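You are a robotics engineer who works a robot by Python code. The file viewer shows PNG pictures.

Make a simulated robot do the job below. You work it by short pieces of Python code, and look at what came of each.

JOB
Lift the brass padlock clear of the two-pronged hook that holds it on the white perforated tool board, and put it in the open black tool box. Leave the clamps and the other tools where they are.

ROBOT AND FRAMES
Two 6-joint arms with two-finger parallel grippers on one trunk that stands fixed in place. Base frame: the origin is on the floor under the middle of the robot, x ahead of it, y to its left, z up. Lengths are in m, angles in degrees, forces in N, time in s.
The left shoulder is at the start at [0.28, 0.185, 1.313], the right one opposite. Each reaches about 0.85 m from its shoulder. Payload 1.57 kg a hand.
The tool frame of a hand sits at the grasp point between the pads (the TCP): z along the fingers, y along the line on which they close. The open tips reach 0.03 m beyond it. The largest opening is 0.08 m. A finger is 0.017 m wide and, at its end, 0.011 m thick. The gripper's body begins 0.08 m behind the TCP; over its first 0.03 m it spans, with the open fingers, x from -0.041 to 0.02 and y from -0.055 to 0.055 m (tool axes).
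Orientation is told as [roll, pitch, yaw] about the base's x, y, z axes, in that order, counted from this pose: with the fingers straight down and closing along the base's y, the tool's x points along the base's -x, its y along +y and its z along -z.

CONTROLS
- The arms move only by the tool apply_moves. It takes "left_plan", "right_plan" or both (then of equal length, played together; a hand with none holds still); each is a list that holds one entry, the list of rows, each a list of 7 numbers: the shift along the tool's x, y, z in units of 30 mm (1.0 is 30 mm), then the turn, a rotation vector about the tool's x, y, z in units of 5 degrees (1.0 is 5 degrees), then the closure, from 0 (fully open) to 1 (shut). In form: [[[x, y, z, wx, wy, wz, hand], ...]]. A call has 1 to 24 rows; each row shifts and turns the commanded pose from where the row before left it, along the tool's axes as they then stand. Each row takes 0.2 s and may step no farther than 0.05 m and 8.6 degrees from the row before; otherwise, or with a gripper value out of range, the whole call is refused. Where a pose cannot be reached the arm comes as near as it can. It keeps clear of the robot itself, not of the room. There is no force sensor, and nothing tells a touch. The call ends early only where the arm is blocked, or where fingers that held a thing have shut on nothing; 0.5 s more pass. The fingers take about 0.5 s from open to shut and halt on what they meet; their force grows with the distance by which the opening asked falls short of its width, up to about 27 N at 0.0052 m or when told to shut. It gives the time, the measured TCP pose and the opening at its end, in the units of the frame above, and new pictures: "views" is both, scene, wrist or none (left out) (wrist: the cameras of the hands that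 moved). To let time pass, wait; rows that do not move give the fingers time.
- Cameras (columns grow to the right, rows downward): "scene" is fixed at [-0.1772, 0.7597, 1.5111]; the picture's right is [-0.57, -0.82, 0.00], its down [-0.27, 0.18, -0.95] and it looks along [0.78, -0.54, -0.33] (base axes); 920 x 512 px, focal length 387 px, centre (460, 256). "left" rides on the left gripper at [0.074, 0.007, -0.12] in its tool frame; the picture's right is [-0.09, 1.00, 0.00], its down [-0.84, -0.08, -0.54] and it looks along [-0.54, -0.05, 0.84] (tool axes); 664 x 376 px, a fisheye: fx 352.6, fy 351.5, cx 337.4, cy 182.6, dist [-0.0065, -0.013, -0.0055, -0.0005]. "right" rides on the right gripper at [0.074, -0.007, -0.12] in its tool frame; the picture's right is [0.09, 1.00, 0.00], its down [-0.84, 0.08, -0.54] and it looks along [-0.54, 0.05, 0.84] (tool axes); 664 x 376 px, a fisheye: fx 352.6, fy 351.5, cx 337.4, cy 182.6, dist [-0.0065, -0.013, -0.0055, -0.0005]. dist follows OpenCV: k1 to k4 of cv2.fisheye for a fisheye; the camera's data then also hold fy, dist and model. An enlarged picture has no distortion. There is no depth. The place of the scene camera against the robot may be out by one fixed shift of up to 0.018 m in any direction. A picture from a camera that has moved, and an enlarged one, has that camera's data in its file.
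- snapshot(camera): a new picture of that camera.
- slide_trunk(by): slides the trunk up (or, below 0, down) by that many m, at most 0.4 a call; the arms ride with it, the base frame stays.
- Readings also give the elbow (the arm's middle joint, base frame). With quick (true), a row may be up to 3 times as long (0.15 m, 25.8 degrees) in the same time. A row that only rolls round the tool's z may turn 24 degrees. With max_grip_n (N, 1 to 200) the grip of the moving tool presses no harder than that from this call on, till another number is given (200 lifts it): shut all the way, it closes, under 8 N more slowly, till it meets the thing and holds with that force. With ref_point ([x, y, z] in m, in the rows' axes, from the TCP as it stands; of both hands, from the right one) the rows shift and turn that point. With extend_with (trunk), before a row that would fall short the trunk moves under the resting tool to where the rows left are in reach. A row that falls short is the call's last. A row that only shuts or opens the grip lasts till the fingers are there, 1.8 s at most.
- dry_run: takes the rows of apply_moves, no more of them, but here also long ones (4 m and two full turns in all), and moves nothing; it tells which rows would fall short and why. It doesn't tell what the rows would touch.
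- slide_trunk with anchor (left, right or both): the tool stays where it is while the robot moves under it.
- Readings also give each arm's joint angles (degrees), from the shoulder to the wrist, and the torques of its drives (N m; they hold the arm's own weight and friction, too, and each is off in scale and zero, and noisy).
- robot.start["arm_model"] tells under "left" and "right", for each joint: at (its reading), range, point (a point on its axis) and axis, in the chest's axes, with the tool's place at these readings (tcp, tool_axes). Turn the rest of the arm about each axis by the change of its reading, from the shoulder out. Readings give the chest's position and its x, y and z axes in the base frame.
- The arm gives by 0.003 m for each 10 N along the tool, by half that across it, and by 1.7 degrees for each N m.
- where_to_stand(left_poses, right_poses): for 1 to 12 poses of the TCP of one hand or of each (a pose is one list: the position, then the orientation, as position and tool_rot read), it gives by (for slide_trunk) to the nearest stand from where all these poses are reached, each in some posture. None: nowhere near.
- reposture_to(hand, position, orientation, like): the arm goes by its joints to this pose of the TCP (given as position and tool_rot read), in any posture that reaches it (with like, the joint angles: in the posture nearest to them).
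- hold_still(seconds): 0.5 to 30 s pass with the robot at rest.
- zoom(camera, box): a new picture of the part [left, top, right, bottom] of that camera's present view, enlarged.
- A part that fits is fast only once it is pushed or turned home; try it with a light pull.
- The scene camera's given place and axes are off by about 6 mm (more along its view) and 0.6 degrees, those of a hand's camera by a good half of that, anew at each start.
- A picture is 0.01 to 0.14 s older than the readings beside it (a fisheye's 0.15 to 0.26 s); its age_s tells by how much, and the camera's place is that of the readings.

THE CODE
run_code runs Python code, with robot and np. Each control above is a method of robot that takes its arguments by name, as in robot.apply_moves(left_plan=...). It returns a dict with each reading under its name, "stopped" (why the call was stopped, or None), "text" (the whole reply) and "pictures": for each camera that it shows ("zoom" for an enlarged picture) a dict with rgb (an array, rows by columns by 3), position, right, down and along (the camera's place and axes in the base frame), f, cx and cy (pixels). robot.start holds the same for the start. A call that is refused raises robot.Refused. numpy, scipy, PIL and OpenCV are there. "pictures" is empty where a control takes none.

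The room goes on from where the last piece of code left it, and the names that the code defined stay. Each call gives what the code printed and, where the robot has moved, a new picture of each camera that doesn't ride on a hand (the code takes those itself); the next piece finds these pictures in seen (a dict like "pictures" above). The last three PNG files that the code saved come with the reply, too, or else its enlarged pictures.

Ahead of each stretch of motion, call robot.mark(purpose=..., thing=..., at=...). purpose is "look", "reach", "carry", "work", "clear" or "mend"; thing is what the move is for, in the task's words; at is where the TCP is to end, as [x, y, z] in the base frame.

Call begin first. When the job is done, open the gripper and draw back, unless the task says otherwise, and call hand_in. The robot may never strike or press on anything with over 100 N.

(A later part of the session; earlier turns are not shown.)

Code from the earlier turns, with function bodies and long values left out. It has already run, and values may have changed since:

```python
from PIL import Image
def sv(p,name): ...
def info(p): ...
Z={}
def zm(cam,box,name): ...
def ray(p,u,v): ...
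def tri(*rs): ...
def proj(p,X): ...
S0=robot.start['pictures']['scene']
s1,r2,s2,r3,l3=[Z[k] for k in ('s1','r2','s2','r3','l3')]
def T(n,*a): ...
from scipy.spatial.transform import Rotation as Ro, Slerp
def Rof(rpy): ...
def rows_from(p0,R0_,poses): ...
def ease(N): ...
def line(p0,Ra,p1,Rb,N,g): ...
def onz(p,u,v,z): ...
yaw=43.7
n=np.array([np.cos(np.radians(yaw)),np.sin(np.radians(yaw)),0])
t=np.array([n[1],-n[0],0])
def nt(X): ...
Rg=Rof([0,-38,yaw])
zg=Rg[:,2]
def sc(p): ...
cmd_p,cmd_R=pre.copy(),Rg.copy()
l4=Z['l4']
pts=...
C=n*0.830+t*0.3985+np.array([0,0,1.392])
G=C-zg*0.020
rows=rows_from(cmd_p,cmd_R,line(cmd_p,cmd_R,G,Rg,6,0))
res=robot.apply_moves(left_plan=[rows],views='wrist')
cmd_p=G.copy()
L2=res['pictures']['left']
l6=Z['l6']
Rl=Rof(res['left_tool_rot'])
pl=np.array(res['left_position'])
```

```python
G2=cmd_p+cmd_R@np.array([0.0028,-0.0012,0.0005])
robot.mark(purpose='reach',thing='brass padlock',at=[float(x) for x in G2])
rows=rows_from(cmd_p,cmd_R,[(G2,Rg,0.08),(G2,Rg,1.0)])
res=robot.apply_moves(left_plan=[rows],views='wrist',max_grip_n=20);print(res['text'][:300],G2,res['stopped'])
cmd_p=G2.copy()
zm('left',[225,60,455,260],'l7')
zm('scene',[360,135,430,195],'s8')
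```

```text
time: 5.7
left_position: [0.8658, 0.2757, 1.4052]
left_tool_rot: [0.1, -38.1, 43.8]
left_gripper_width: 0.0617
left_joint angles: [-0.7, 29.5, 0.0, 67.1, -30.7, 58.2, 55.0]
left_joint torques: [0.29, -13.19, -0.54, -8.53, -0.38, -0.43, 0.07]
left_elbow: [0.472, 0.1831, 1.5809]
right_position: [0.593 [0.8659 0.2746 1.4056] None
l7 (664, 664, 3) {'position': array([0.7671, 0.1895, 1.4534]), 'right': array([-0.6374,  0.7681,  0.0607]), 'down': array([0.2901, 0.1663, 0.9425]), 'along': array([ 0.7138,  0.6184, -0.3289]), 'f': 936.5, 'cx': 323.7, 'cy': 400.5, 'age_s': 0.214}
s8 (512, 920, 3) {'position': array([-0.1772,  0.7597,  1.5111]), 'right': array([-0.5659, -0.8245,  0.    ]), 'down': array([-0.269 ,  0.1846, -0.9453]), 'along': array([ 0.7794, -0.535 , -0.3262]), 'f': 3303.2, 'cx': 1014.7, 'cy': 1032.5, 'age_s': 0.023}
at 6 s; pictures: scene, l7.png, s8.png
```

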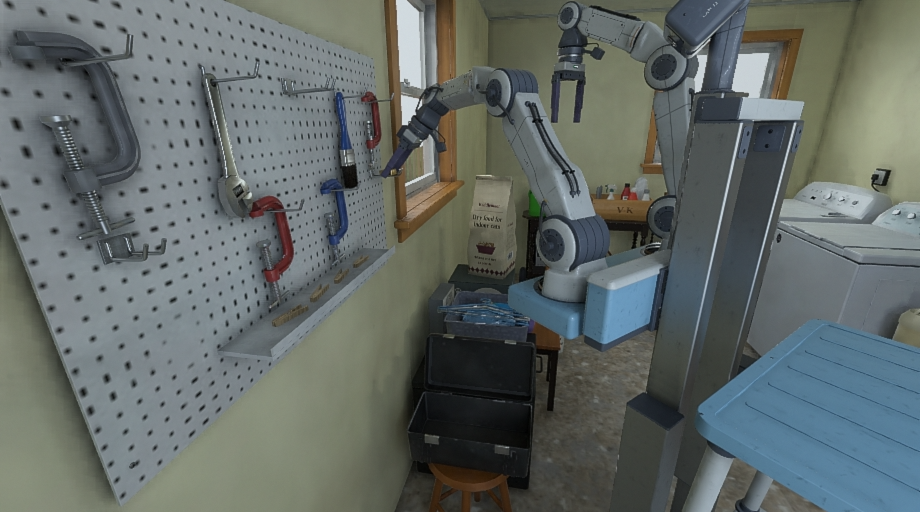

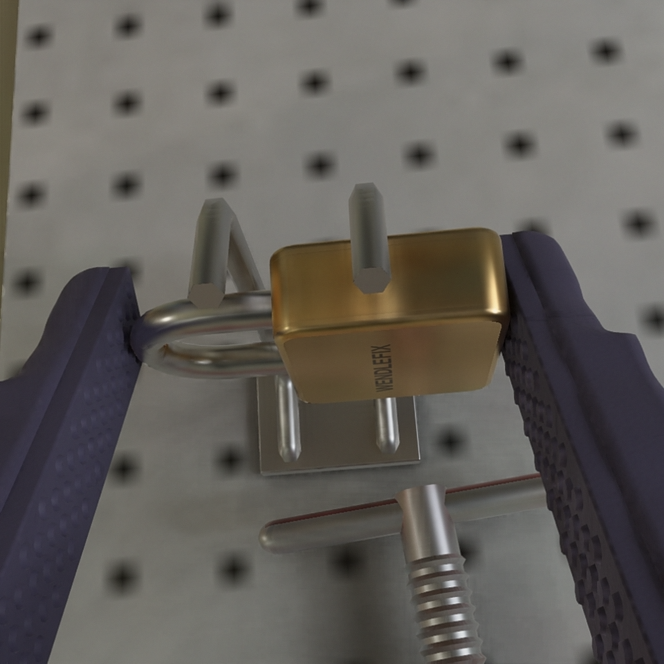

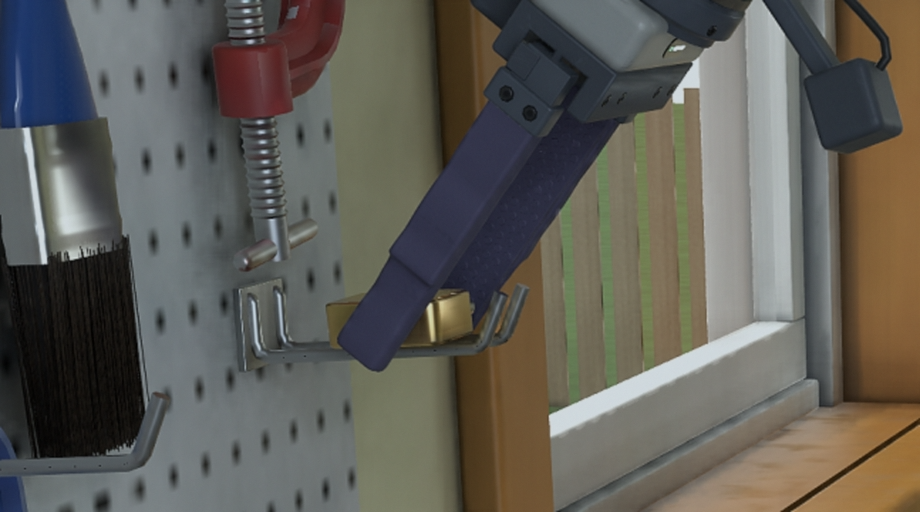

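```python
def W(a,b,z): return n*a+t*b+np.array([0,0,z])
a0,b0,z0=nt(cmd_p);print(a0,b0,z0)
way=[(0,0,.004),(-.001,0,.013),(-.003,0,.024),(-.009,0,.034),(-.023,0,.040),(-.046,0,.041),(-.076,-.002,.038),(-.110,-.005,.029),(-.143,-.009,.011),(-.171,-.014,-.017),(-.191,-.019,-.053),(-.204,-.023,-.095),(-.211,-.027,-.139),(-.215,-.030,-.183),(-.216,-.032,-.224),(-.216,-.033,-.257),(-.216,-.033,-.278),(-.216,-.033,-.286)]
poses=[(W(a0+a,b0+b,z0+z),Rg,1.0) for a,b,z in way]
rows=rows_from(cmd_p,cmd_R,poses)
d=robot.dry_run(left_plan=[rows])['text'];print(d)
if 'every row is in reach' in d:
    robot.mark(purpose='carry',thing='brass padlock',at=[float(x) for x in W(a0-.216,b0-.033,0.495)])
    res=robot.apply_moves(left_plan=[rows],views='wrist');print(res['text'],res['stopped'])
    cmd_p=poses[-1][0].copy();print(cmd_p)
    L3=res['pictures']['left'];sv(L3,'l3f.png')
    zm('left',[225,60,455,260],'l8')
```

```text
0.8157881711210507 0.3997 1.4056423575644192
every row is in reach
time: 10.0
left_position: [0.6877, 0.1498, 1.1195]
left_tool_rot: [0.1, -38.1, 43.8]
left_gripper_width: 0.0617
left_joint angles: [-23.0, 34.2, 0.0, 128.7, -89.9, 34.6, 151.3]
left_joint torques: [0.1, -11.85, -0.48, -5.23, -0.13, 1.11, -0.01]
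left_elbow: [0.4785, 0.1, 1.5645]
right_position: [0.5939, -0.1274, 1.5542]
right_tool_rot: [0.1, 0.0, 0.0]
right_gripper_width: 0.0798
right_joint angles: [-10.2, 4.9, 0.0, 63.0, 0.0, 112.0, 10.2]
right_joint torques: [0.16, -6.66, -0.34, -4.91, 0.03, 0.0, -0.06]
right_elbow: [0.3418, -0.1714, 1.6364]
left joints allow a turn about the tool's z of: [320.0, -20.0]
trunk travel left (down, up): [-0.908, 0.082]
chest position: [0.2798, 0.001, 1.3121]
chest axes: [[1.0, 0.0, -0.0001], [0.0, 1.0, 0.0], [0.0001, 0.0, 1.0]] None
[0.687  0.1493 1.1196]
l8 (664, 664, 3) {'position': array([0.5877, 0.0642, 1.1672]), 'right': array([-0.6361,  0.7693,  0.0584]), 'down': array([0.2891, 0.1675, 0.9426]), 'along': array([ 0.7154,  0.6165, -0.3289]), 'f': 936.5, 'cx': 323.7, 'cy': 400.5, 'age_s': 0.215}
at 10 s; pictures: scene, l3f.png, l8.png
```

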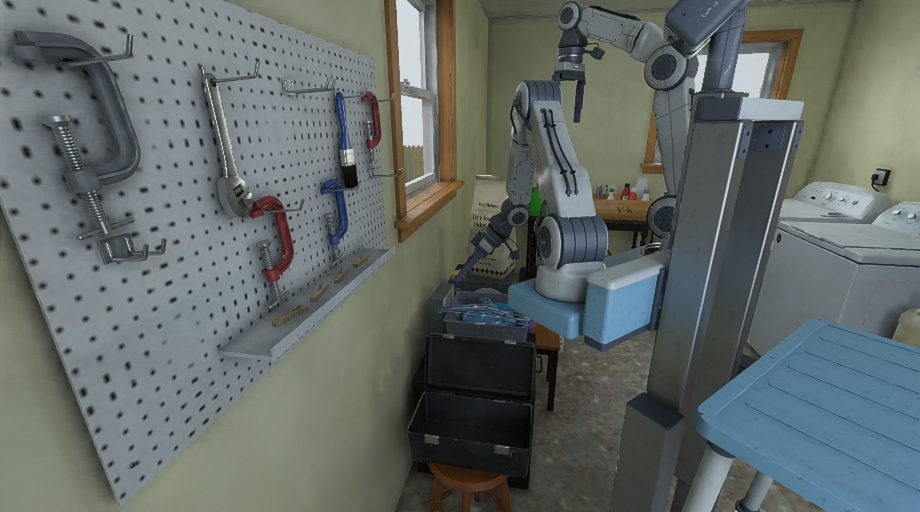

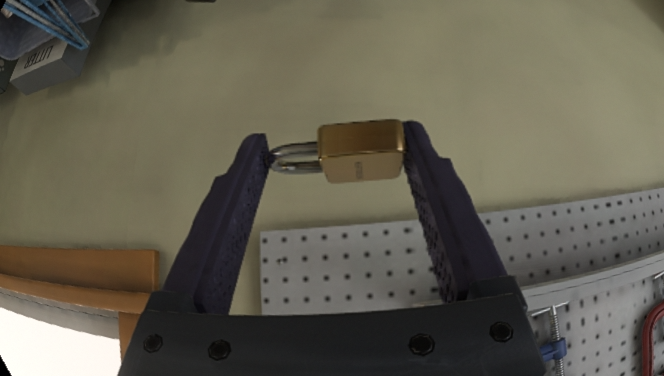

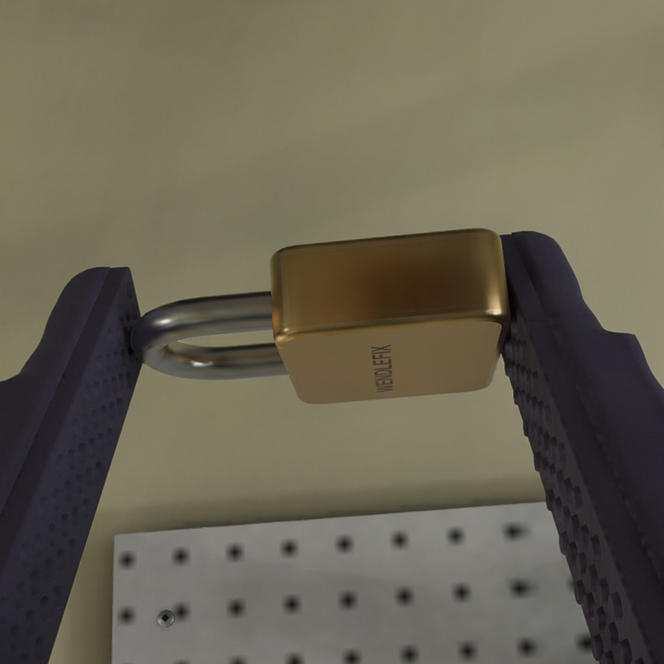

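```python
for nm,a,b,c in [('far wall',(302,205),(392,465),(524,470)),('near wall',(255,317),(585,328),(630,340)),('far room',(608,238),(137,102),(220,243)),('floor far wall',(310,283),(370,414),(530,424))]:
    X,e=tri(ray(sc(s2),*a),ray(r3,*b),ray(l3,*c));print(nm,nt(X),e)
res=robot.slide_trunk(by=-0.4);print(res['text'],res['stopped'])
cmd_p=np.array(res['left_position'])
L4=robot.snapshot(camera='left')['pictures']['left'];sv(L4,'l4f.png')
R4=robot.snapshot(camera='right')['pictures']['right'];sv(R4,'r4f.png')
zm('scene',[390,320,570,500],'s9')
```

```text
far wall [0.7722 0.4683 0.5821] [0.0049, 0.0067, 0.0029]
near wall [0.7673 0.2716 0.5829] [0.0042, 0.0073, 0.0033]
far room [0.3807 0.474  0.5903] [0.0055, 0.0071, 0.0038]
floor far wall [0.763  0.4597 0.4659] [0.0058, 0.0077, 0.0031]
time: 15.2
left_position: [0.689, 0.1496, 0.7215]
left_tool_rot: [0.1, -38.1, 43.8]
left_gripper_width: 0.0617
left_joint angles: [-23.1, 33.9, 0.0, 128.6, -89.5, 34.6, 150.8]
left_joint torques: [-0.19, -11.28, -0.58, -5.24, -0.13, 1.16, 0.12]
left_elbow: [0.4771, 0.1015, 1.1651]
right_position: [0.5957, -0.1282, 1.1543]
right_tool_rot: [0.1, 0.0, 0.0]
right_gripper_width: 0.0798
right_joint angles: [-10.3, 5.0, 0.0, 62.8, 0.0, 112.3, 10.2]
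right_joint torques: [-0.34, -7.56, -0.43, -4.61, 0.05, 0.01, -0.04]
right_elbow: [0.3446, -0.176, 1.2358]
trunk travel left (down, up): [-0.508, 0.482]
chest position: [0.2803, -0.0002, 0.9118]
chest axes: [[1.0, 0.0, -0.0002], [0.0, 1.0, 0.0], [0.0002, 0.0, 1.0]] None
s9 (512, 920, 3) {'position': array([-0.1772,  0.7597,  1.5111]), 'right': array([-0.5659, -0.8245,  0.    ]), 'down': array([-0.269 ,  0.1846, -0.9453]), 'along': array([ 0.7794, -0.535 , -0.3262]), 'f': 1101.1, 'cx': 403.1, 'cy': -182.0, 'age_s': 0.052}
at 15 s; pictures: scene, l4f.png, r4f.png, s9.png
```

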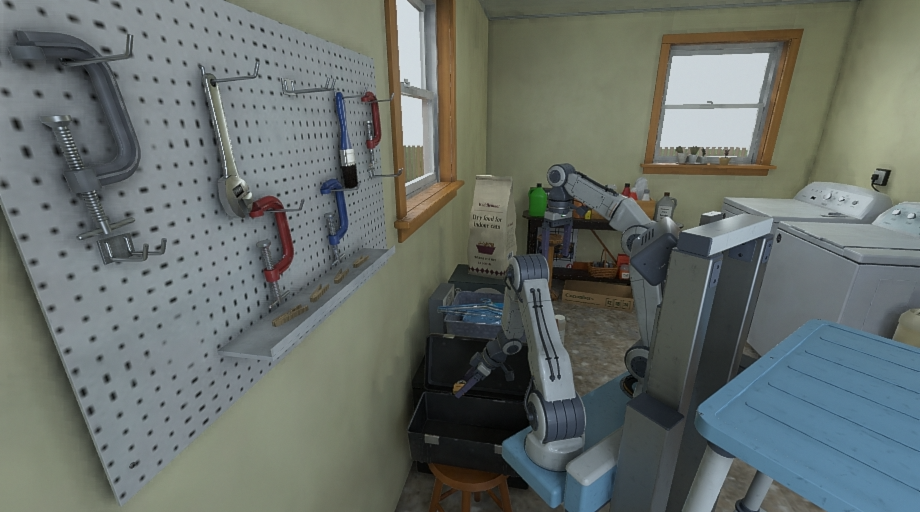

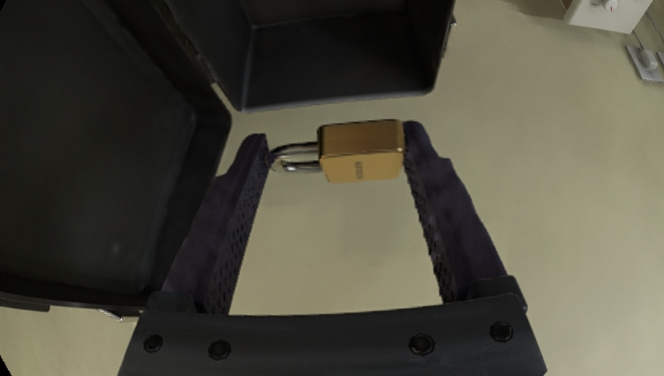

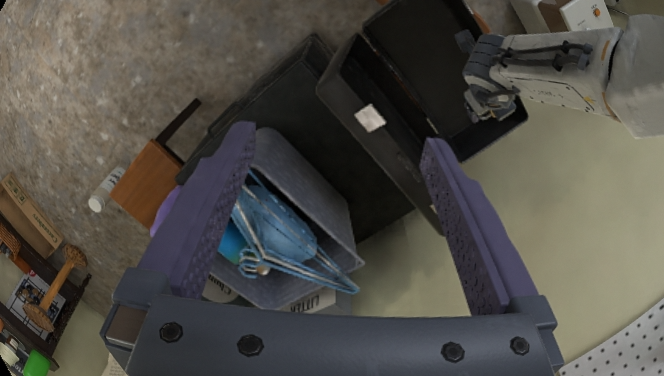

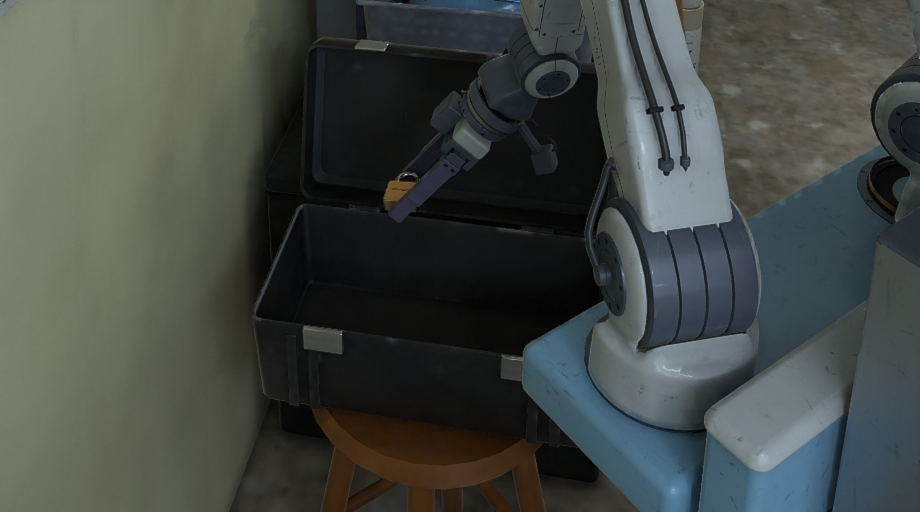

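```python
def br(name,g=0.5):
    a=np.asarray(Z[name]['rgb']).astype(float)/255
    Image.fromarray((np.clip(a*3.2,0,1)**0.85*255).astype(np.uint8)).save(name+'.png')
zm('left',[205,0,475,130],'l9');br('l9')
zm('scene',[400,380,480,460],'s10');br('s10')
zm('right',[400,40,540,180],'r5');br('r5')
for yw,pt in [(43.7,-38),(35,-36),(30,-34)]:
    Rp=Rof([0,pt,yw])
    rows=rows_from(cmd_p,cmd_R,line(cmd_p,cmd_R,W(.61,.37,.49),Rp,10,1))
    print(yw,robot.dry_run(left_plan=[rows])['text'])
```

```text
l9 (664, 664, 3) {'position': array([0.5878, 0.0629, 0.7686]), 'right': array([-0.6367,  0.7689,  0.0583]), 'down': array([0.2886, 0.1675, 0.9427]), 'along': array([ 0.7151,  0.6171, -0.3284]), 'f': 737.9, 'cx': 324.6, 'cy': 613.2, 'age_s': 0.21}
s10 (512, 920, 3) {'position': array([-0.1772,  0.7597,  1.5111]), 'right': array([-0.5659, -0.8245,  0.    ]), 'down': array([-0.269 ,  0.1846, -0.9453]), 'along': array([ 0.7794, -0.535 , -0.3262]), 'f': 2477.4, 'cx': 588.0, 'cy': -793.6, 'age_s': 0.052}
r5 (664, 664, 3) {'position': array([ 0.5214, -0.1351,  1.2765]), 'right': array([-0.0909,  0.9958, -0.0012]), 'down': array([0.8367, 0.077 , 0.5422]), 'along': array([ 0.5401,  0.0483, -0.8403]), 'f': 1275.7, 'cx': -229.3, 'cy': 651.9, 'age_s': 0.229}
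43.7 left hand would fall short: row 5, 6, 7, 8, 10 (row 5: joint 6 at its end (1 is at the shoulder); short by 0.011 m and 1.0 degrees; another posture of the arm reaches the last pose; with extend_with the robot looks for a place from which the rows are in reach)
35 left hand would fall short: row 5, 6, 7, 8, 9 (row 5: joint 6 at its end (1 is at the shoulder); short by 0.021 m and 1.0 degrees; another posture of the arm reaches the last pose; with extend_with the robot looks for a place from which the rows are in reach)
30 left hand would fall short: row 5, 6, 7, 8, 9 (row 5: joint 6 at its end (1 is at the shoulder); short by 0.028 m and 2.0 degrees; another posture of the arm reaches the last pose; with extend_with the robot looks for a place from which the rows are in reach)
at 15 s; pictures: scene, l9.png, s10.png, r5.png
```

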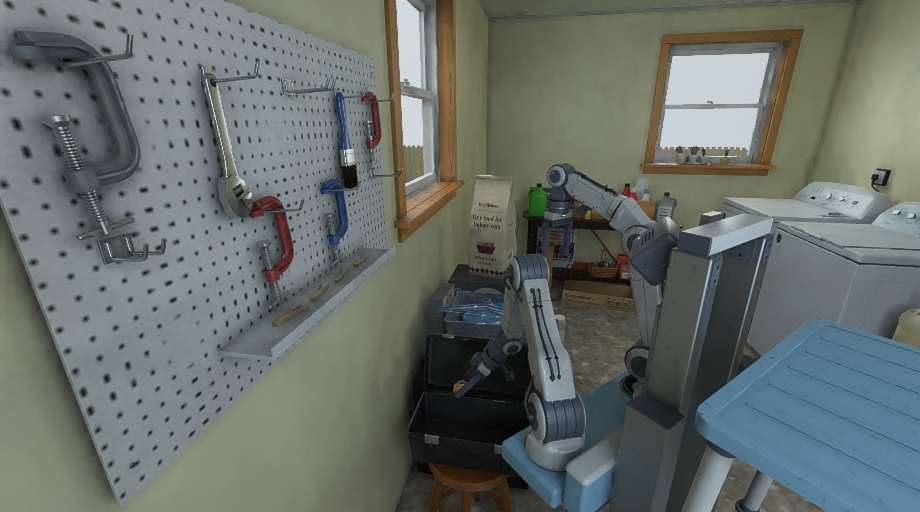

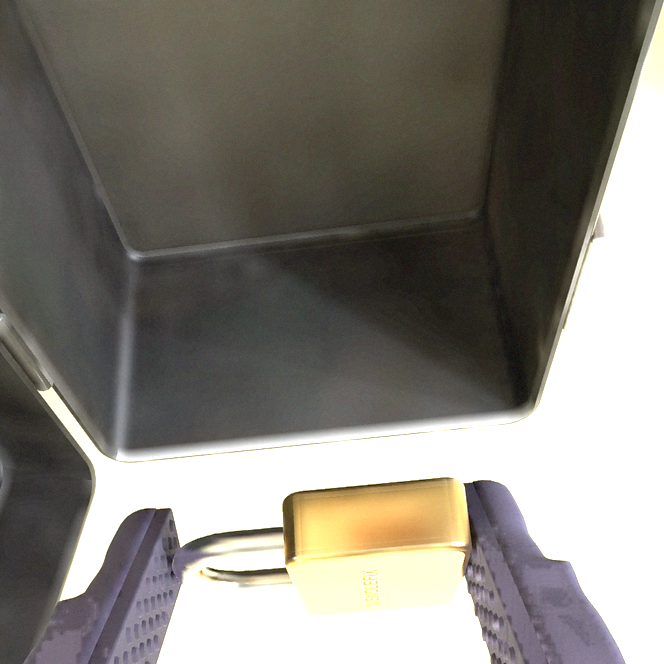

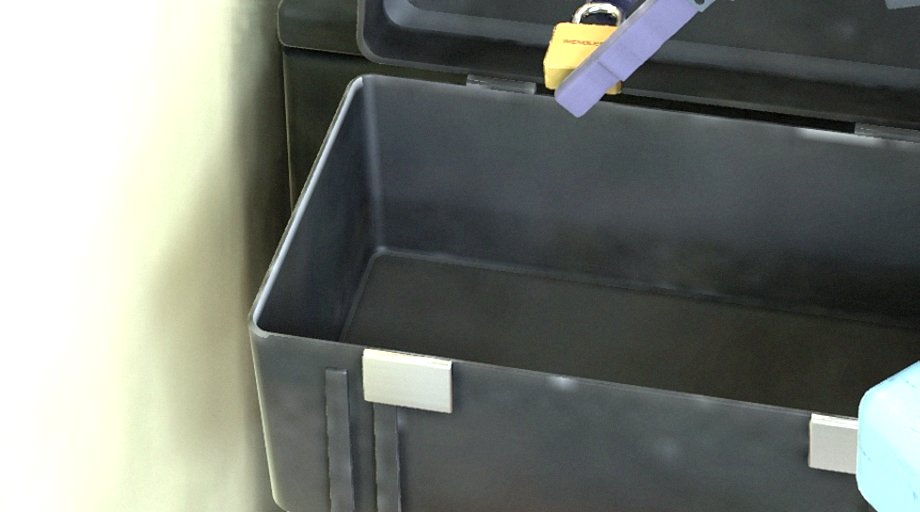

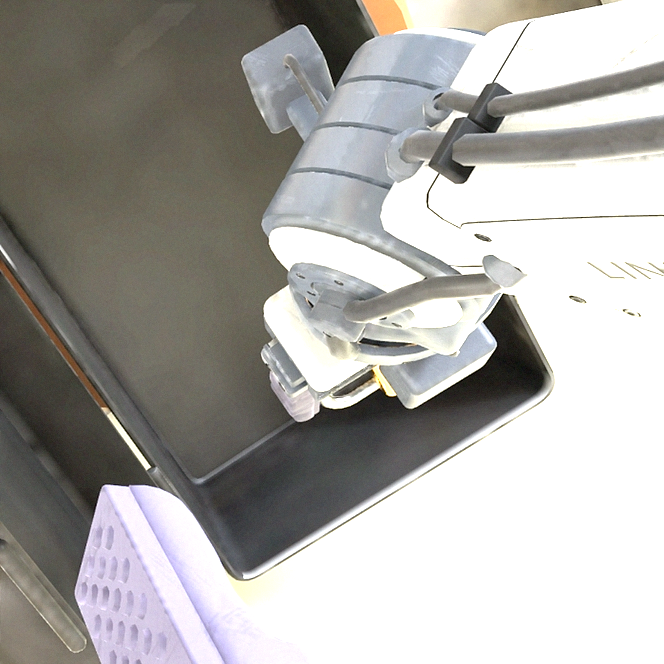

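```python
l9,s10,r5=Z['l9'],Z['s10'],Z['r5']
for nm,obs in [('rim far',[(l9,112,458),(sc(s10),358,76),(r5,240,578),(l3,524,470),(r3,392,465)]),
 ('rim near',[(l9,532,414),(sc(s10),251,328),(r5,553,388),(l3,630,340),(r3,585,328)]),
 ('floor far',[(l9,134,256),(sc(s10),379,251),(r5,199,482),(l3,530,424),(r3,370,414)])]:
    rs=[ray(*o) for o in obs]
    for idx in ([0,1,2,3,4],[0,1],[0,2],[0,3],[0,1,2]):
        X,e=tri(*[rs[i] for i in idx]);print(nm,idx,nt(X),e)
Rl=Rof(res['left_tool_rot']);pl=np.array(res['left_position'])
for sx in (1,-1):
  for y in (.031,.042): print(proj(sc(s10),pl+Rl@np.array([sx*.0085,y,.03])))
from scipy.optimize import least_squares
M=robot.start['arm_model']['left']
def fk(q):
    R=np.eye(3);p=np.zeros(3)
    for i in range(7):
        ax=np.array(M['axis'][i]);
        if np.linalg.norm(ax)<.5: continue
        Ri=Ro.from_rotvec(ax/np.linalg.norm(ax)*np.radians(q[i]-M['at'][i])).as_matrix();c=np.array(M['point'][i])
        p=p+R@(c-Ri@c);R=R@Ri
    return p+R@np.array(M['tcp']),R@np.array(M['tool_axes']).T
def ik(P,Q,q0,ch):
    def f(q):
        p,R=fk(q);return np.r_[(p+ch-P)*10,Ro.from_matrix(R.T@Q).as_rotvec(),q[2]]
    s=least_squares(f,q0);return s.x,s.cost
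q0=np.array(res['left_joint angles']);ch=np.array(res['chest position'])
print(fk(q0)[0]+ch)
for yw,pt,a in [(43.7,-38,.61),(30,-38,.61),(20,-38,.61),(10,-38,.61),(43.7,-38,.66),(30,-38,.66),(20,-38,.66),(30,-38,.64)]:
    q=q0.copy();out=[]
    for P,Q,g in line(cmd_p,cmd_R,W(a,.385,.49),Rof([0,pt,yw]),8,1):
        q,c=ik(P,Q,q,ch);out.append(round(q[6]))
    print(yw,pt,a,out,q.round())
```

```text
rim far [0, 1, 2, 3, 4] [0.7741 0.4719 0.5774] [0.0033, 0.0038, 0.0027, 0.0047, 0.0067]
rim far [0, 1] [0.7705 0.4733 0.5769] [0.0004, 0.0004]
rim far [0, 2] [0.7792 0.4751 0.5718] [0.0013, 0.0013]
rim far [0, 3] [0.7722 0.4711 0.5748] [0.0027, 0.0027]
rim far [0, 1, 2] [0.7726 0.4739 0.5771] [0.0016, 0.0019, 0.0032]
rim near [0, 1, 2, 3, 4] [0.7698 0.2736 0.5781] [0.0038, 0.0032, 0.0038, 0.005, 0.0068]
rim near [0, 1] [0.7666 0.275  0.5767] [0.0009, 0.0009]
rim near [0, 2] [0.783  0.2706 0.5651] [0.0009, 0.0009]
rim near [0, 3] [0.7667 0.273  0.5749] [0.0015, 0.0015]
rim near [0, 1, 2] [0.7691 0.275  0.5774] [0.0029, 0.002, 0.0044]
floor far [0, 1, 2, 3, 4] [0.7638 0.4616 0.4648] [0.0029, 0.0061, 0.0042, 0.0045, 0.0071]
floor far [0, 1] [0.7579 0.4611 0.4657] [0.0011, 0.0011]
floor far [0, 2] [0.7733 0.4647 0.4534] [0.0022, 0.0022]
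floor far [0, 3] [0.7624 0.4607 0.4616] [0.0023, 0.0023]
floor far [0, 1, 2] [0.7615 0.4624 0.4655] [0.0014, 0.0042, 0.0055]
[572.6714 102.2935]
[568.0856 116.6879]
[546.6151  81.4215]
[541.8113  95.6537]
[0.6881 0.1497 0.7207]
43.7 -38 0.61 [155, 162, 168, 174, 178, 181, 182, 182] [ -23.   76.   -0.  106. -115.   39.  182.]
30 -38 0.61 [156, 164, 172, 178, 183, 186, 187, 188] [ -20.   75.   -0.  112. -136.   43.  188.]
20 -38 0.61 [157, 165, 174, 181, 185, 187, 188, 188] [ -17.   75.    0.  115. -150.   47.  188.]
10 -38 0.61 [157, 166, 176, 183, 186, 187, 187, 186] [ -13.   76.   -0.  117. -162.   50.  186.]
43.7 -38 0.66 [155, 161, 167, 171, 174, 176, 176, 176] [ -16.   76.   -0.  101. -117.   37.  176.]
30 -38 0.66 [156, 163, 170, 175, 179, 181, 182, 182] [ -13.   76.   -0.  107. -139.   40.  182.]
20 -38 0.66 [156, 164, 172, 178, 182, 183, 184, 184] [  -9.   75.    0.  110. -153.   42.  184.]
30 -38 0.64 [156, 163, 171, 177, 181, 183, 184, 185] [ -15.   75.   -0.  109. -138.   41.  185.]
at 15 s; pictures: none, as the robot has not moved
```

```python
o,d=ray(sc(Z['s9']),524,350)
X,e=tri(ray(sc(S0),509,288),(o+np.array([0,0,.4]),d));print('chest front corner at start',X,e)
print('box near room corner',onz(l3,316,79,.577),onz(sc(s2),604,369,.577))
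if X[0]<0.41:
    res=robot.slide_trunk(by=-0.16);print(res['text'],res['stopped'])
    cmd_p=np.array(res['left_position'])
    L5=robot.snapshot(camera='left')['pictures']['left'];sv(L5,'l5f.png')
    zm('left',[180,10,500,170],'l10');br('l10')
    zm('scene',[390,320,570,500],'s11')
```

```text
chest front corner at start [0.3604 0.2659 1.2074] [0.0006, 0.0006]
box near room corner [0.4649 0.0552 0.577 ] [0.464  0.0536 0.577 ]
time: 17.8
left_position: [0.6874, 0.1508, 0.5608]
left_tool_rot: [0.1, -38.1, 43.8]
left_gripper_width: 0.0617
left_joint angles: [-23.0, 34.1, 0.0, 128.7, -89.8, 34.5, 151.1]
left_joint torques: [0.13, -10.87, -0.65, -5.26, -0.3, 1.12, 0.1]
left_elbow: [0.4772, 0.103, 1.0064]
right_position: [0.5956, -0.128, 0.9951]
right_tool_rot: [0.1, 0.0, 0.0]
right_gripper_width: 0.0798
right_joint angles: [-10.2, 5.1, 0.0, 62.8, 0.0, 112.2, 10.2]
right_joint torques: [0.2, -7.24, -0.34, -4.65, 0.07, -0.06, -0.05]
right_elbow: [0.3429, -0.1759, 1.0766]
trunk travel left (down, up): [-0.348, 0.642]
chest position: [0.28, 0.0003, 0.7536]
chest axes: [[1.0, 0.0, -0.0001], [0.0, 1.0, 0.0], [0.0001, 0.0, 1.0]] None
l10 (664, 664, 3) {'position': array([0.5863, 0.064 , 0.6088]), 'right': array([-0.636 ,  0.7695,  0.0597]), 'down': array([0.2901, 0.1667, 0.9423]), 'along': array([ 0.7151,  0.6166, -0.3293]), 'f': 613.9, 'cx': 325.4, 'cy': 523.0, 'age_s': 0.194}
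s11 (512, 920, 3) {'position': array([-0.1772,  0.7597,  1.5111]), 'right': array([-0.5659, -0.8245,  0.    ]), 'down': array([-0.269 ,  0.1846, -0.9453]), 'along': array([ 0.7794, -0.535 , -0.3262]), 'f': 1101.1, 'cx': 403.1, 'cy': -182.0, 'age_s': 0.036}
at 18 s; pictures: scene, l5f.png, l10.png, s11.png
```

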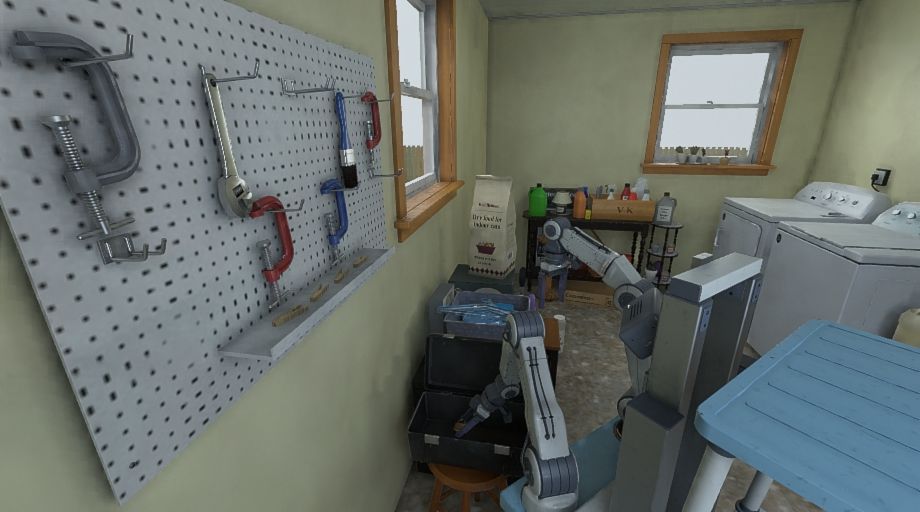

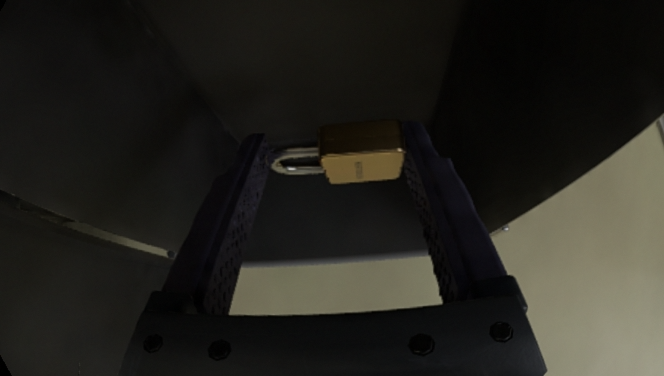

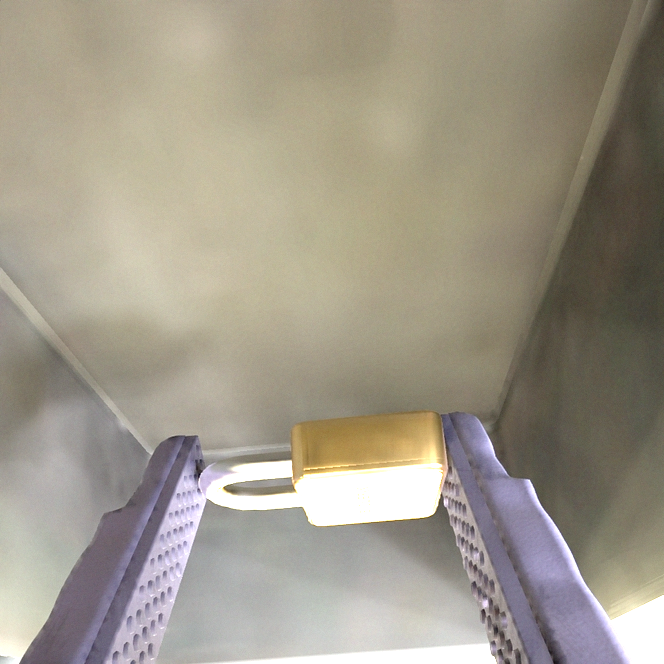

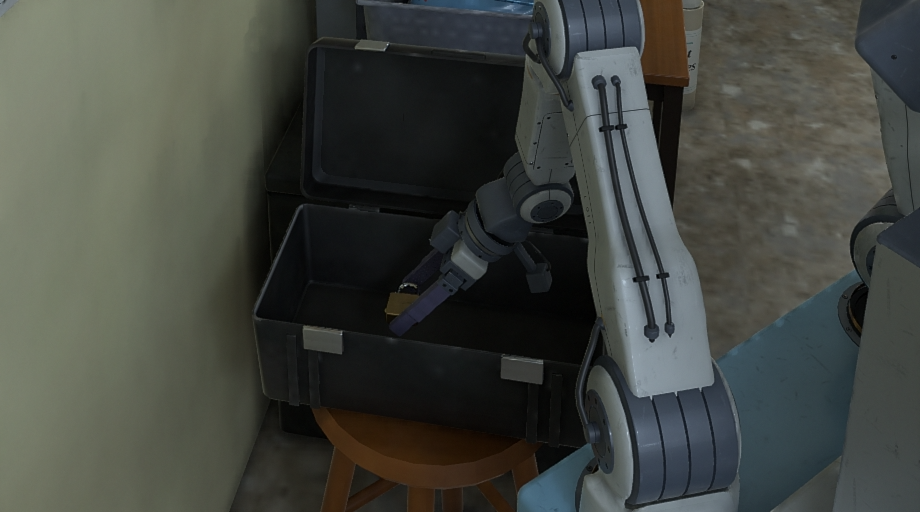

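```python
l10=Z['l10']
for z in (.450,.455,.460,.465,.470):
    f=lambda p,u,v: nt(onz(p,u,v,z))[:2]
    print(z,'end',f(l9,142,251),f(l9,300,233),f(l9,476,211),'|',f(l10,205,449),f(l10,288,444),f(l10,490,414))
    print('    side',f(l9,128,244),f(l9,30,15),f(l9,483,200),'|',f(l10,150,445),f(l10,0,267),f(l10,497,403),f(l10,632,0))
```

```text
0.45 end [0.7716 0.4618] [0.7705 0.3765] [0.7681 0.2842] | [0.7789 0.4405] [0.7816 0.3933] [0.767  0.2818]
    side [0.7661 0.4677] [0.6546 0.4697] [0.7618 0.2814] | [0.7683 0.4687] [0.6302 0.4731] [0.7556 0.2803] [0.5692 0.2843]
0.455 end [0.7668 0.4602] [0.7658 0.3763] [0.7634 0.2854] | [0.7691 0.4379] [0.7718 0.3922] [0.7576 0.2843]
    side [0.7615 0.466 ] [0.6517 0.468 ] [0.7572 0.2827] | [0.7589 0.4653] [0.6251 0.4695] [0.7466 0.2827] [0.5661 0.2866]
0.46 end [0.7621 0.4587] [0.761 0.376] [0.7587 0.2866] | [0.7593 0.4354] [0.7619 0.3911] [0.7482 0.2867]
    side [0.7568 0.4643] [0.6487 0.4663] [0.7526 0.2839] | [0.7494 0.4618] [0.62   0.4659] [0.7375 0.2852] [0.5629 0.289 ]
0.465 end [0.7573 0.4571] [0.7563 0.3758] [0.754  0.2878] | [0.7495 0.4328] [0.752 0.39 ] [0.7387 0.2891]
    side [0.7521 0.4626] [0.6458 0.4646] [0.748  0.2852] | [0.74   0.4583] [0.6149 0.4623] [0.7285 0.2877] [0.5597 0.2913]
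0.47 end [0.7526 0.4555] [0.7516 0.3755] [0.7493 0.289 ] | [0.7398 0.4302] [0.7422 0.3889] [0.7293 0.2915]
    side [0.7474 0.461 ] [0.6429 0.4628] [0.7434 0.2864] | [0.7305 0.4549] [0.6098 0.4587] [0.7194 0.2902] [0.5565 0.2937]
at 18 s; pictures: none, as the robot has not moved
```

```python
q0=np.array(res['left_joint angles']);ch=np.array(res['chest position'])
for pt,a,zz in [(-38,.60,.489),(-28,.60,.490),(-20,.60,.491),(-20,.615,.491)]:
    q=q0.copy();out=[]
    ps=line(cmd_p,cmd_R,W(a,.37,zz),Rof([0,pt,yaw]),7,1)
    for P,Q,g in ps:
        q,c=ik(P,Q,q,ch);out.append(round(q[6]))
    print(pt,a,out,q.round(),robot.dry_run(left_plan=[rows_from(cmd_p,cmd_R,ps)])['text'])
```

```text
-38 0.6 [153, 156, 159, 162, 165, 167, 169] [ -23.   47.   -0.  126. -104.   36.  169.] every row is in reach
-28 0.6 [152, 152, 152, 153, 153, 153, 153] [-18.  44.   0. 124. -93.  25. 153.] every row is in reach
-20 0.6 [150, 148, 145, 142, 137, 132, 128] [-14.  43.   0. 121. -72.  18. 128.] every row is in reach
-20 0.615 [150, 148, 144, 140, 134, 128, 123] [-13.  43.  -0. 119. -70.  18. 123.] every row is in reach
at 18 s; pictures: scene
```

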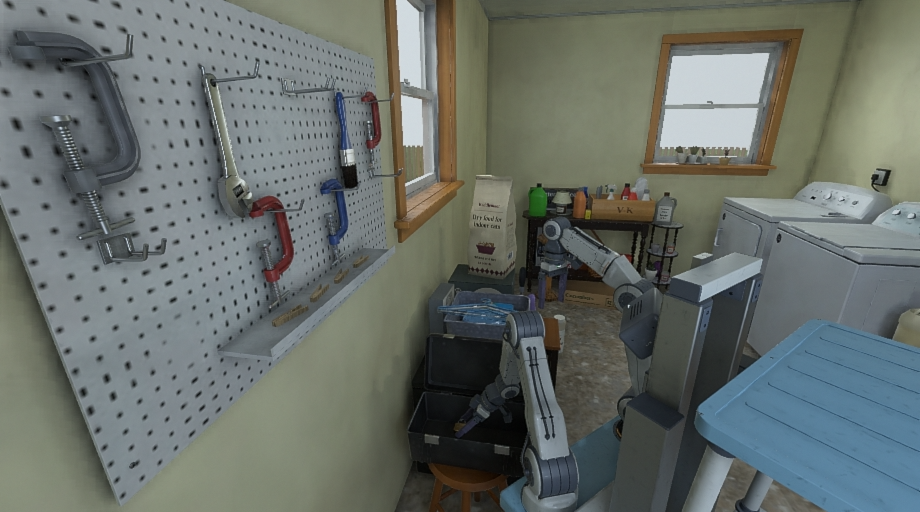

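```python
P=W(.60,.37,.491);Rp=Rof([0,-24,yaw])
robot.mark(purpose='carry',thing='brass padlock',at=[float(x) for x in P])
rows=rows_from(cmd_p,cmd_R,line(cmd_p,cmd_R,P,Rp,7,1))
res=robot.apply_moves(left_plan=[rows],views='wrist');print(res['text'][:300],P,res['stopped'])
cmd_p,cmd_R=P.copy(),Rp.copy()
L6=res['pictures']['left'];Z['l6f']=L6;br('l6f')
zm('left',[130,60,550,330],'l11');br('l11')
zm('scene',[390,320,570,500],'s12')
```

```text
time: 19.6
left_position: [0.6886, 0.1458, 0.4908]
left_tool_rot: [0.0, -24.3, 43.8]
left_gripper_width: 0.0617
left_joint angles: [-16.8, 43.1, 0.0, 122.4, -84.7, 21.2, 142.8]
left_joint torques: [-0.5, -10.93, -0.49, -3.77, -0.11, -0.16, 0.17]
left_elbow: [0.52, 0.1145, 0.969]
right_position: [0.5 [0.6894 0.147  0.491 ] None
l11 (664, 664, 3) {'position': array([0.6002, 0.0699, 0.5692]), 'right': array([-0.6308,  0.7749,  0.039 ]), 'down': array([0.4424, 0.3178, 0.8386]), 'along': array([ 0.6375,  0.5463, -0.5433]), 'f': 449.7, 'cx': 326.3, 'cy': 309.6, 'age_s': 0.214}
s12 (512, 920, 3) {'position': array([-0.1772,  0.7597,  1.5111]), 'right': array([-0.5659, -0.8245,  0.    ]), 'down': array([-0.269 ,  0.1846, -0.9453]), 'along': array([ 0.7794, -0.535 , -0.3262]), 'f': 1101.1, 'cx': 403.1, 'cy': -182.0, 'age_s': 0.023}
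at 20 s; pictures: scene, l6f.png, l11.png, s12.png
```

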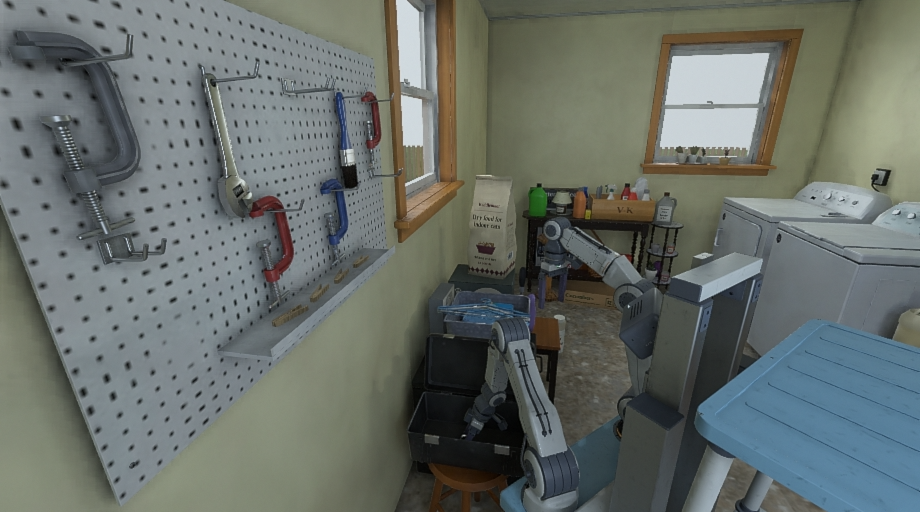

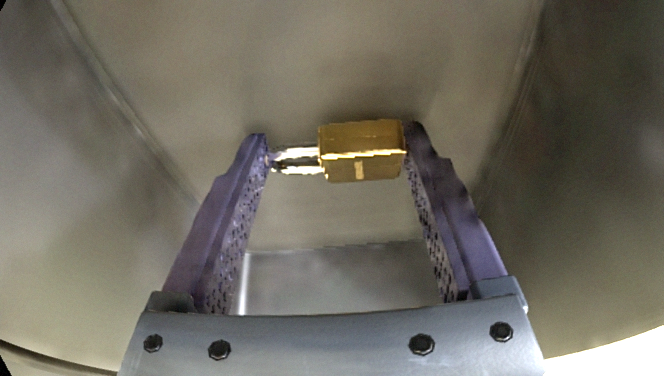

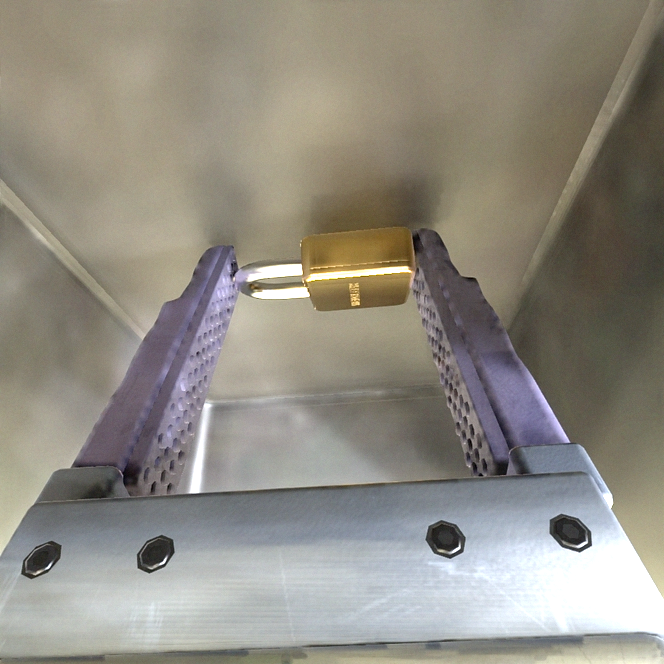

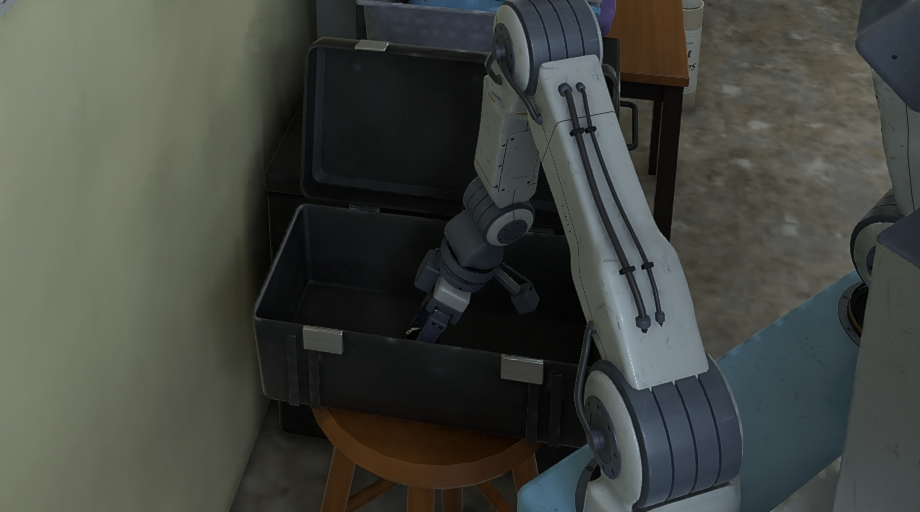

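```python
U=W(.59,.36,.73)
ps=line(cmd_p,cmd_R,U,cmd_R,9,0)
q=np.array(res['left_joint angles']);ch=np.array(res['chest position'])
for P_,Q,g in ps:
    q,c=ik(P_,Q,q,ch);print(q.round())
rows=rows_from(cmd_p,cmd_R,[(cmd_p,cmd_R,0),(cmd_p,cmd_R,0)]+ps)
d=robot.dry_run(left_plan=[rows])['text'];print(d)
if 'every row is in reach' in d:
    robot.mark(purpose='clear',thing='brass padlock',at=[float(x) for x in U])
    res=robot.apply_moves(left_plan=[rows],views='wrist');print(res['text'][:300],res['stopped'])
    cmd_p=U.copy()
    Z['l7f']=res['pictures']['left'];br('l7f')
    R7=robot.snapshot(camera='right')['pictures']['right'];sv(R7,'r7f.png');print(proj(R7,W(.607,.37,.466)),proj(Z['l7f'],W(.607,.37,.466)))
    zm('scene',[390,320,570,500],'s13')
```

```text
[-17.  40.   0. 123. -79.  21. 136.]
[-17.  36.  -0. 124. -70.  22. 127.]
[-17.  31.  -0. 124. -61.  24. 116.]
[-17.  26.  -0. 124. -51.  27. 106.]
[-17.  21.  -0. 123. -44.  31.  97.]
[-17.  17.   0. 122. -38.  35.  90.]
[-17.  13.  -0. 120. -34.  40.  85.]
[-17.  10.   0. 118. -31.  44.  82.]
[-17.   9.   0. 116. -29.  47.  79.]
every row is in reach
time: 22.5
left_position: [0.6742, 0.1458, 0.728]
left_tool_rot: [-0.2, -23.9, 43.9]
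left_gripper_width: 0.0794
left_joint angles: [-17.2, 8.8, 0.0, 116.3, -29.2, 46.5, 79.8]
left_joint torques: [0.35, -8.38, -0.86, -8.48, -0.25, 0.13, 0.04]
left_elbow: [0.3624, 0.1569, 1.0732]
right_position: [0.59 None
[472.0427  90.9042] [320.2185 -30.5954]
s13 (512, 920, 3) {'position': array([-0.1772,  0.7597,  1.5111]), 'right': array([-0.5659, -0.8245,  0.    ]), 'down': array([-0.269 ,  0.1846, -0.9453]), 'along': array([ 0.7794, -0.535 , -0.3262]), 'f': 1101.1, 'cx': 403.1, 'cy': -182.0, 'age_s': 0.046}
at 22 s; pictures: scene, l7f.png, r7f.png, s13.png
```

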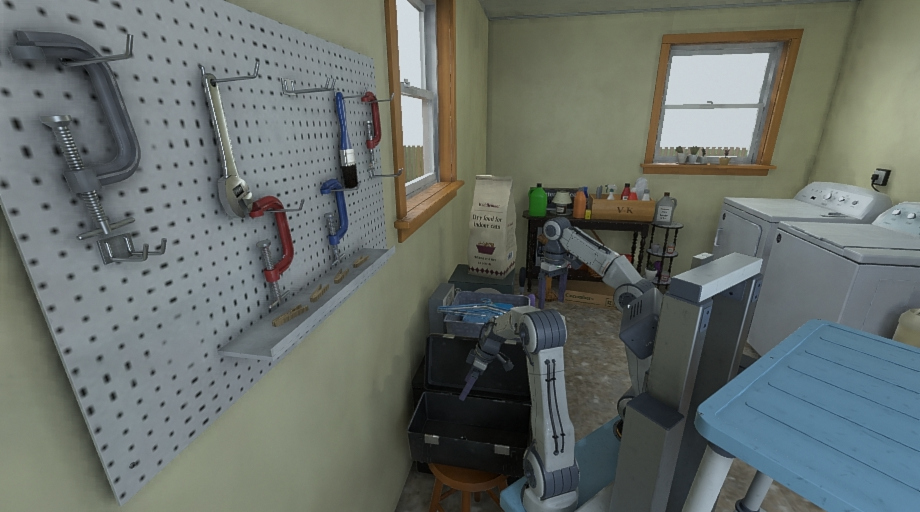

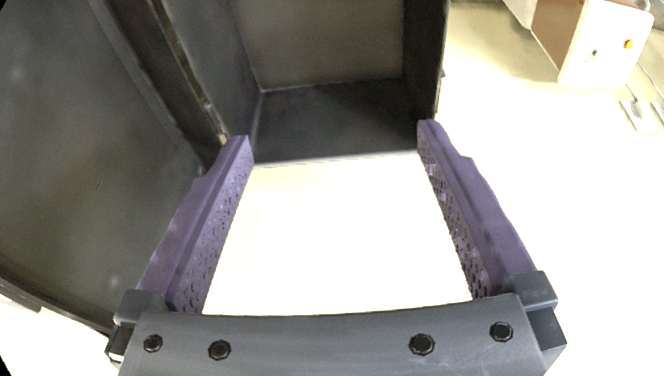

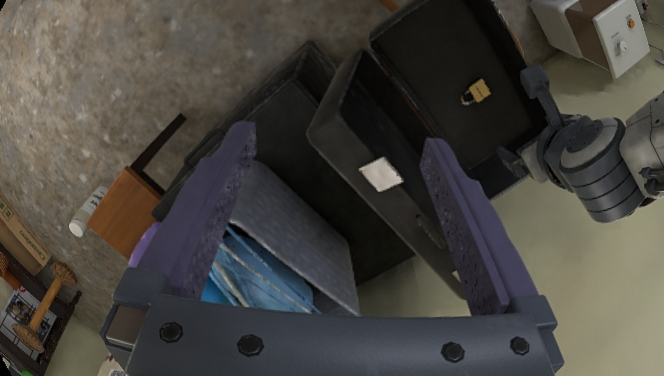

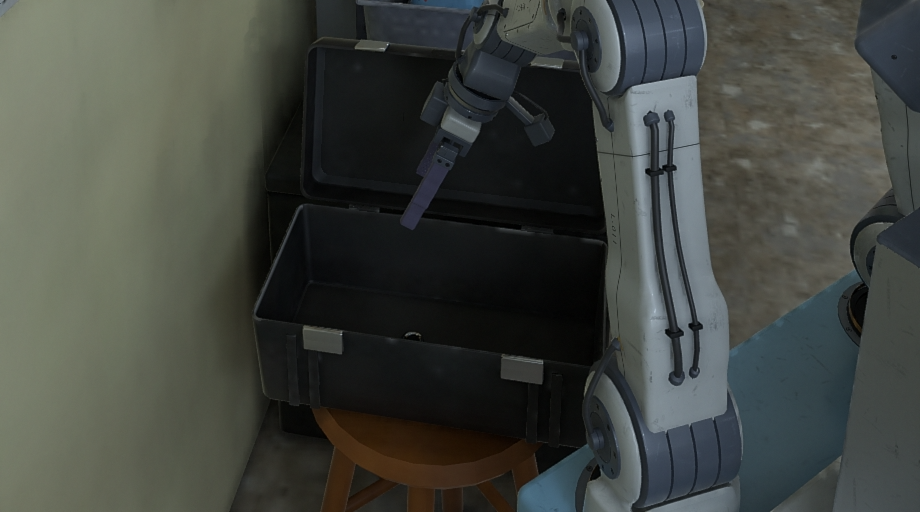

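Request:
hand_in()

```text
Handed in.
```

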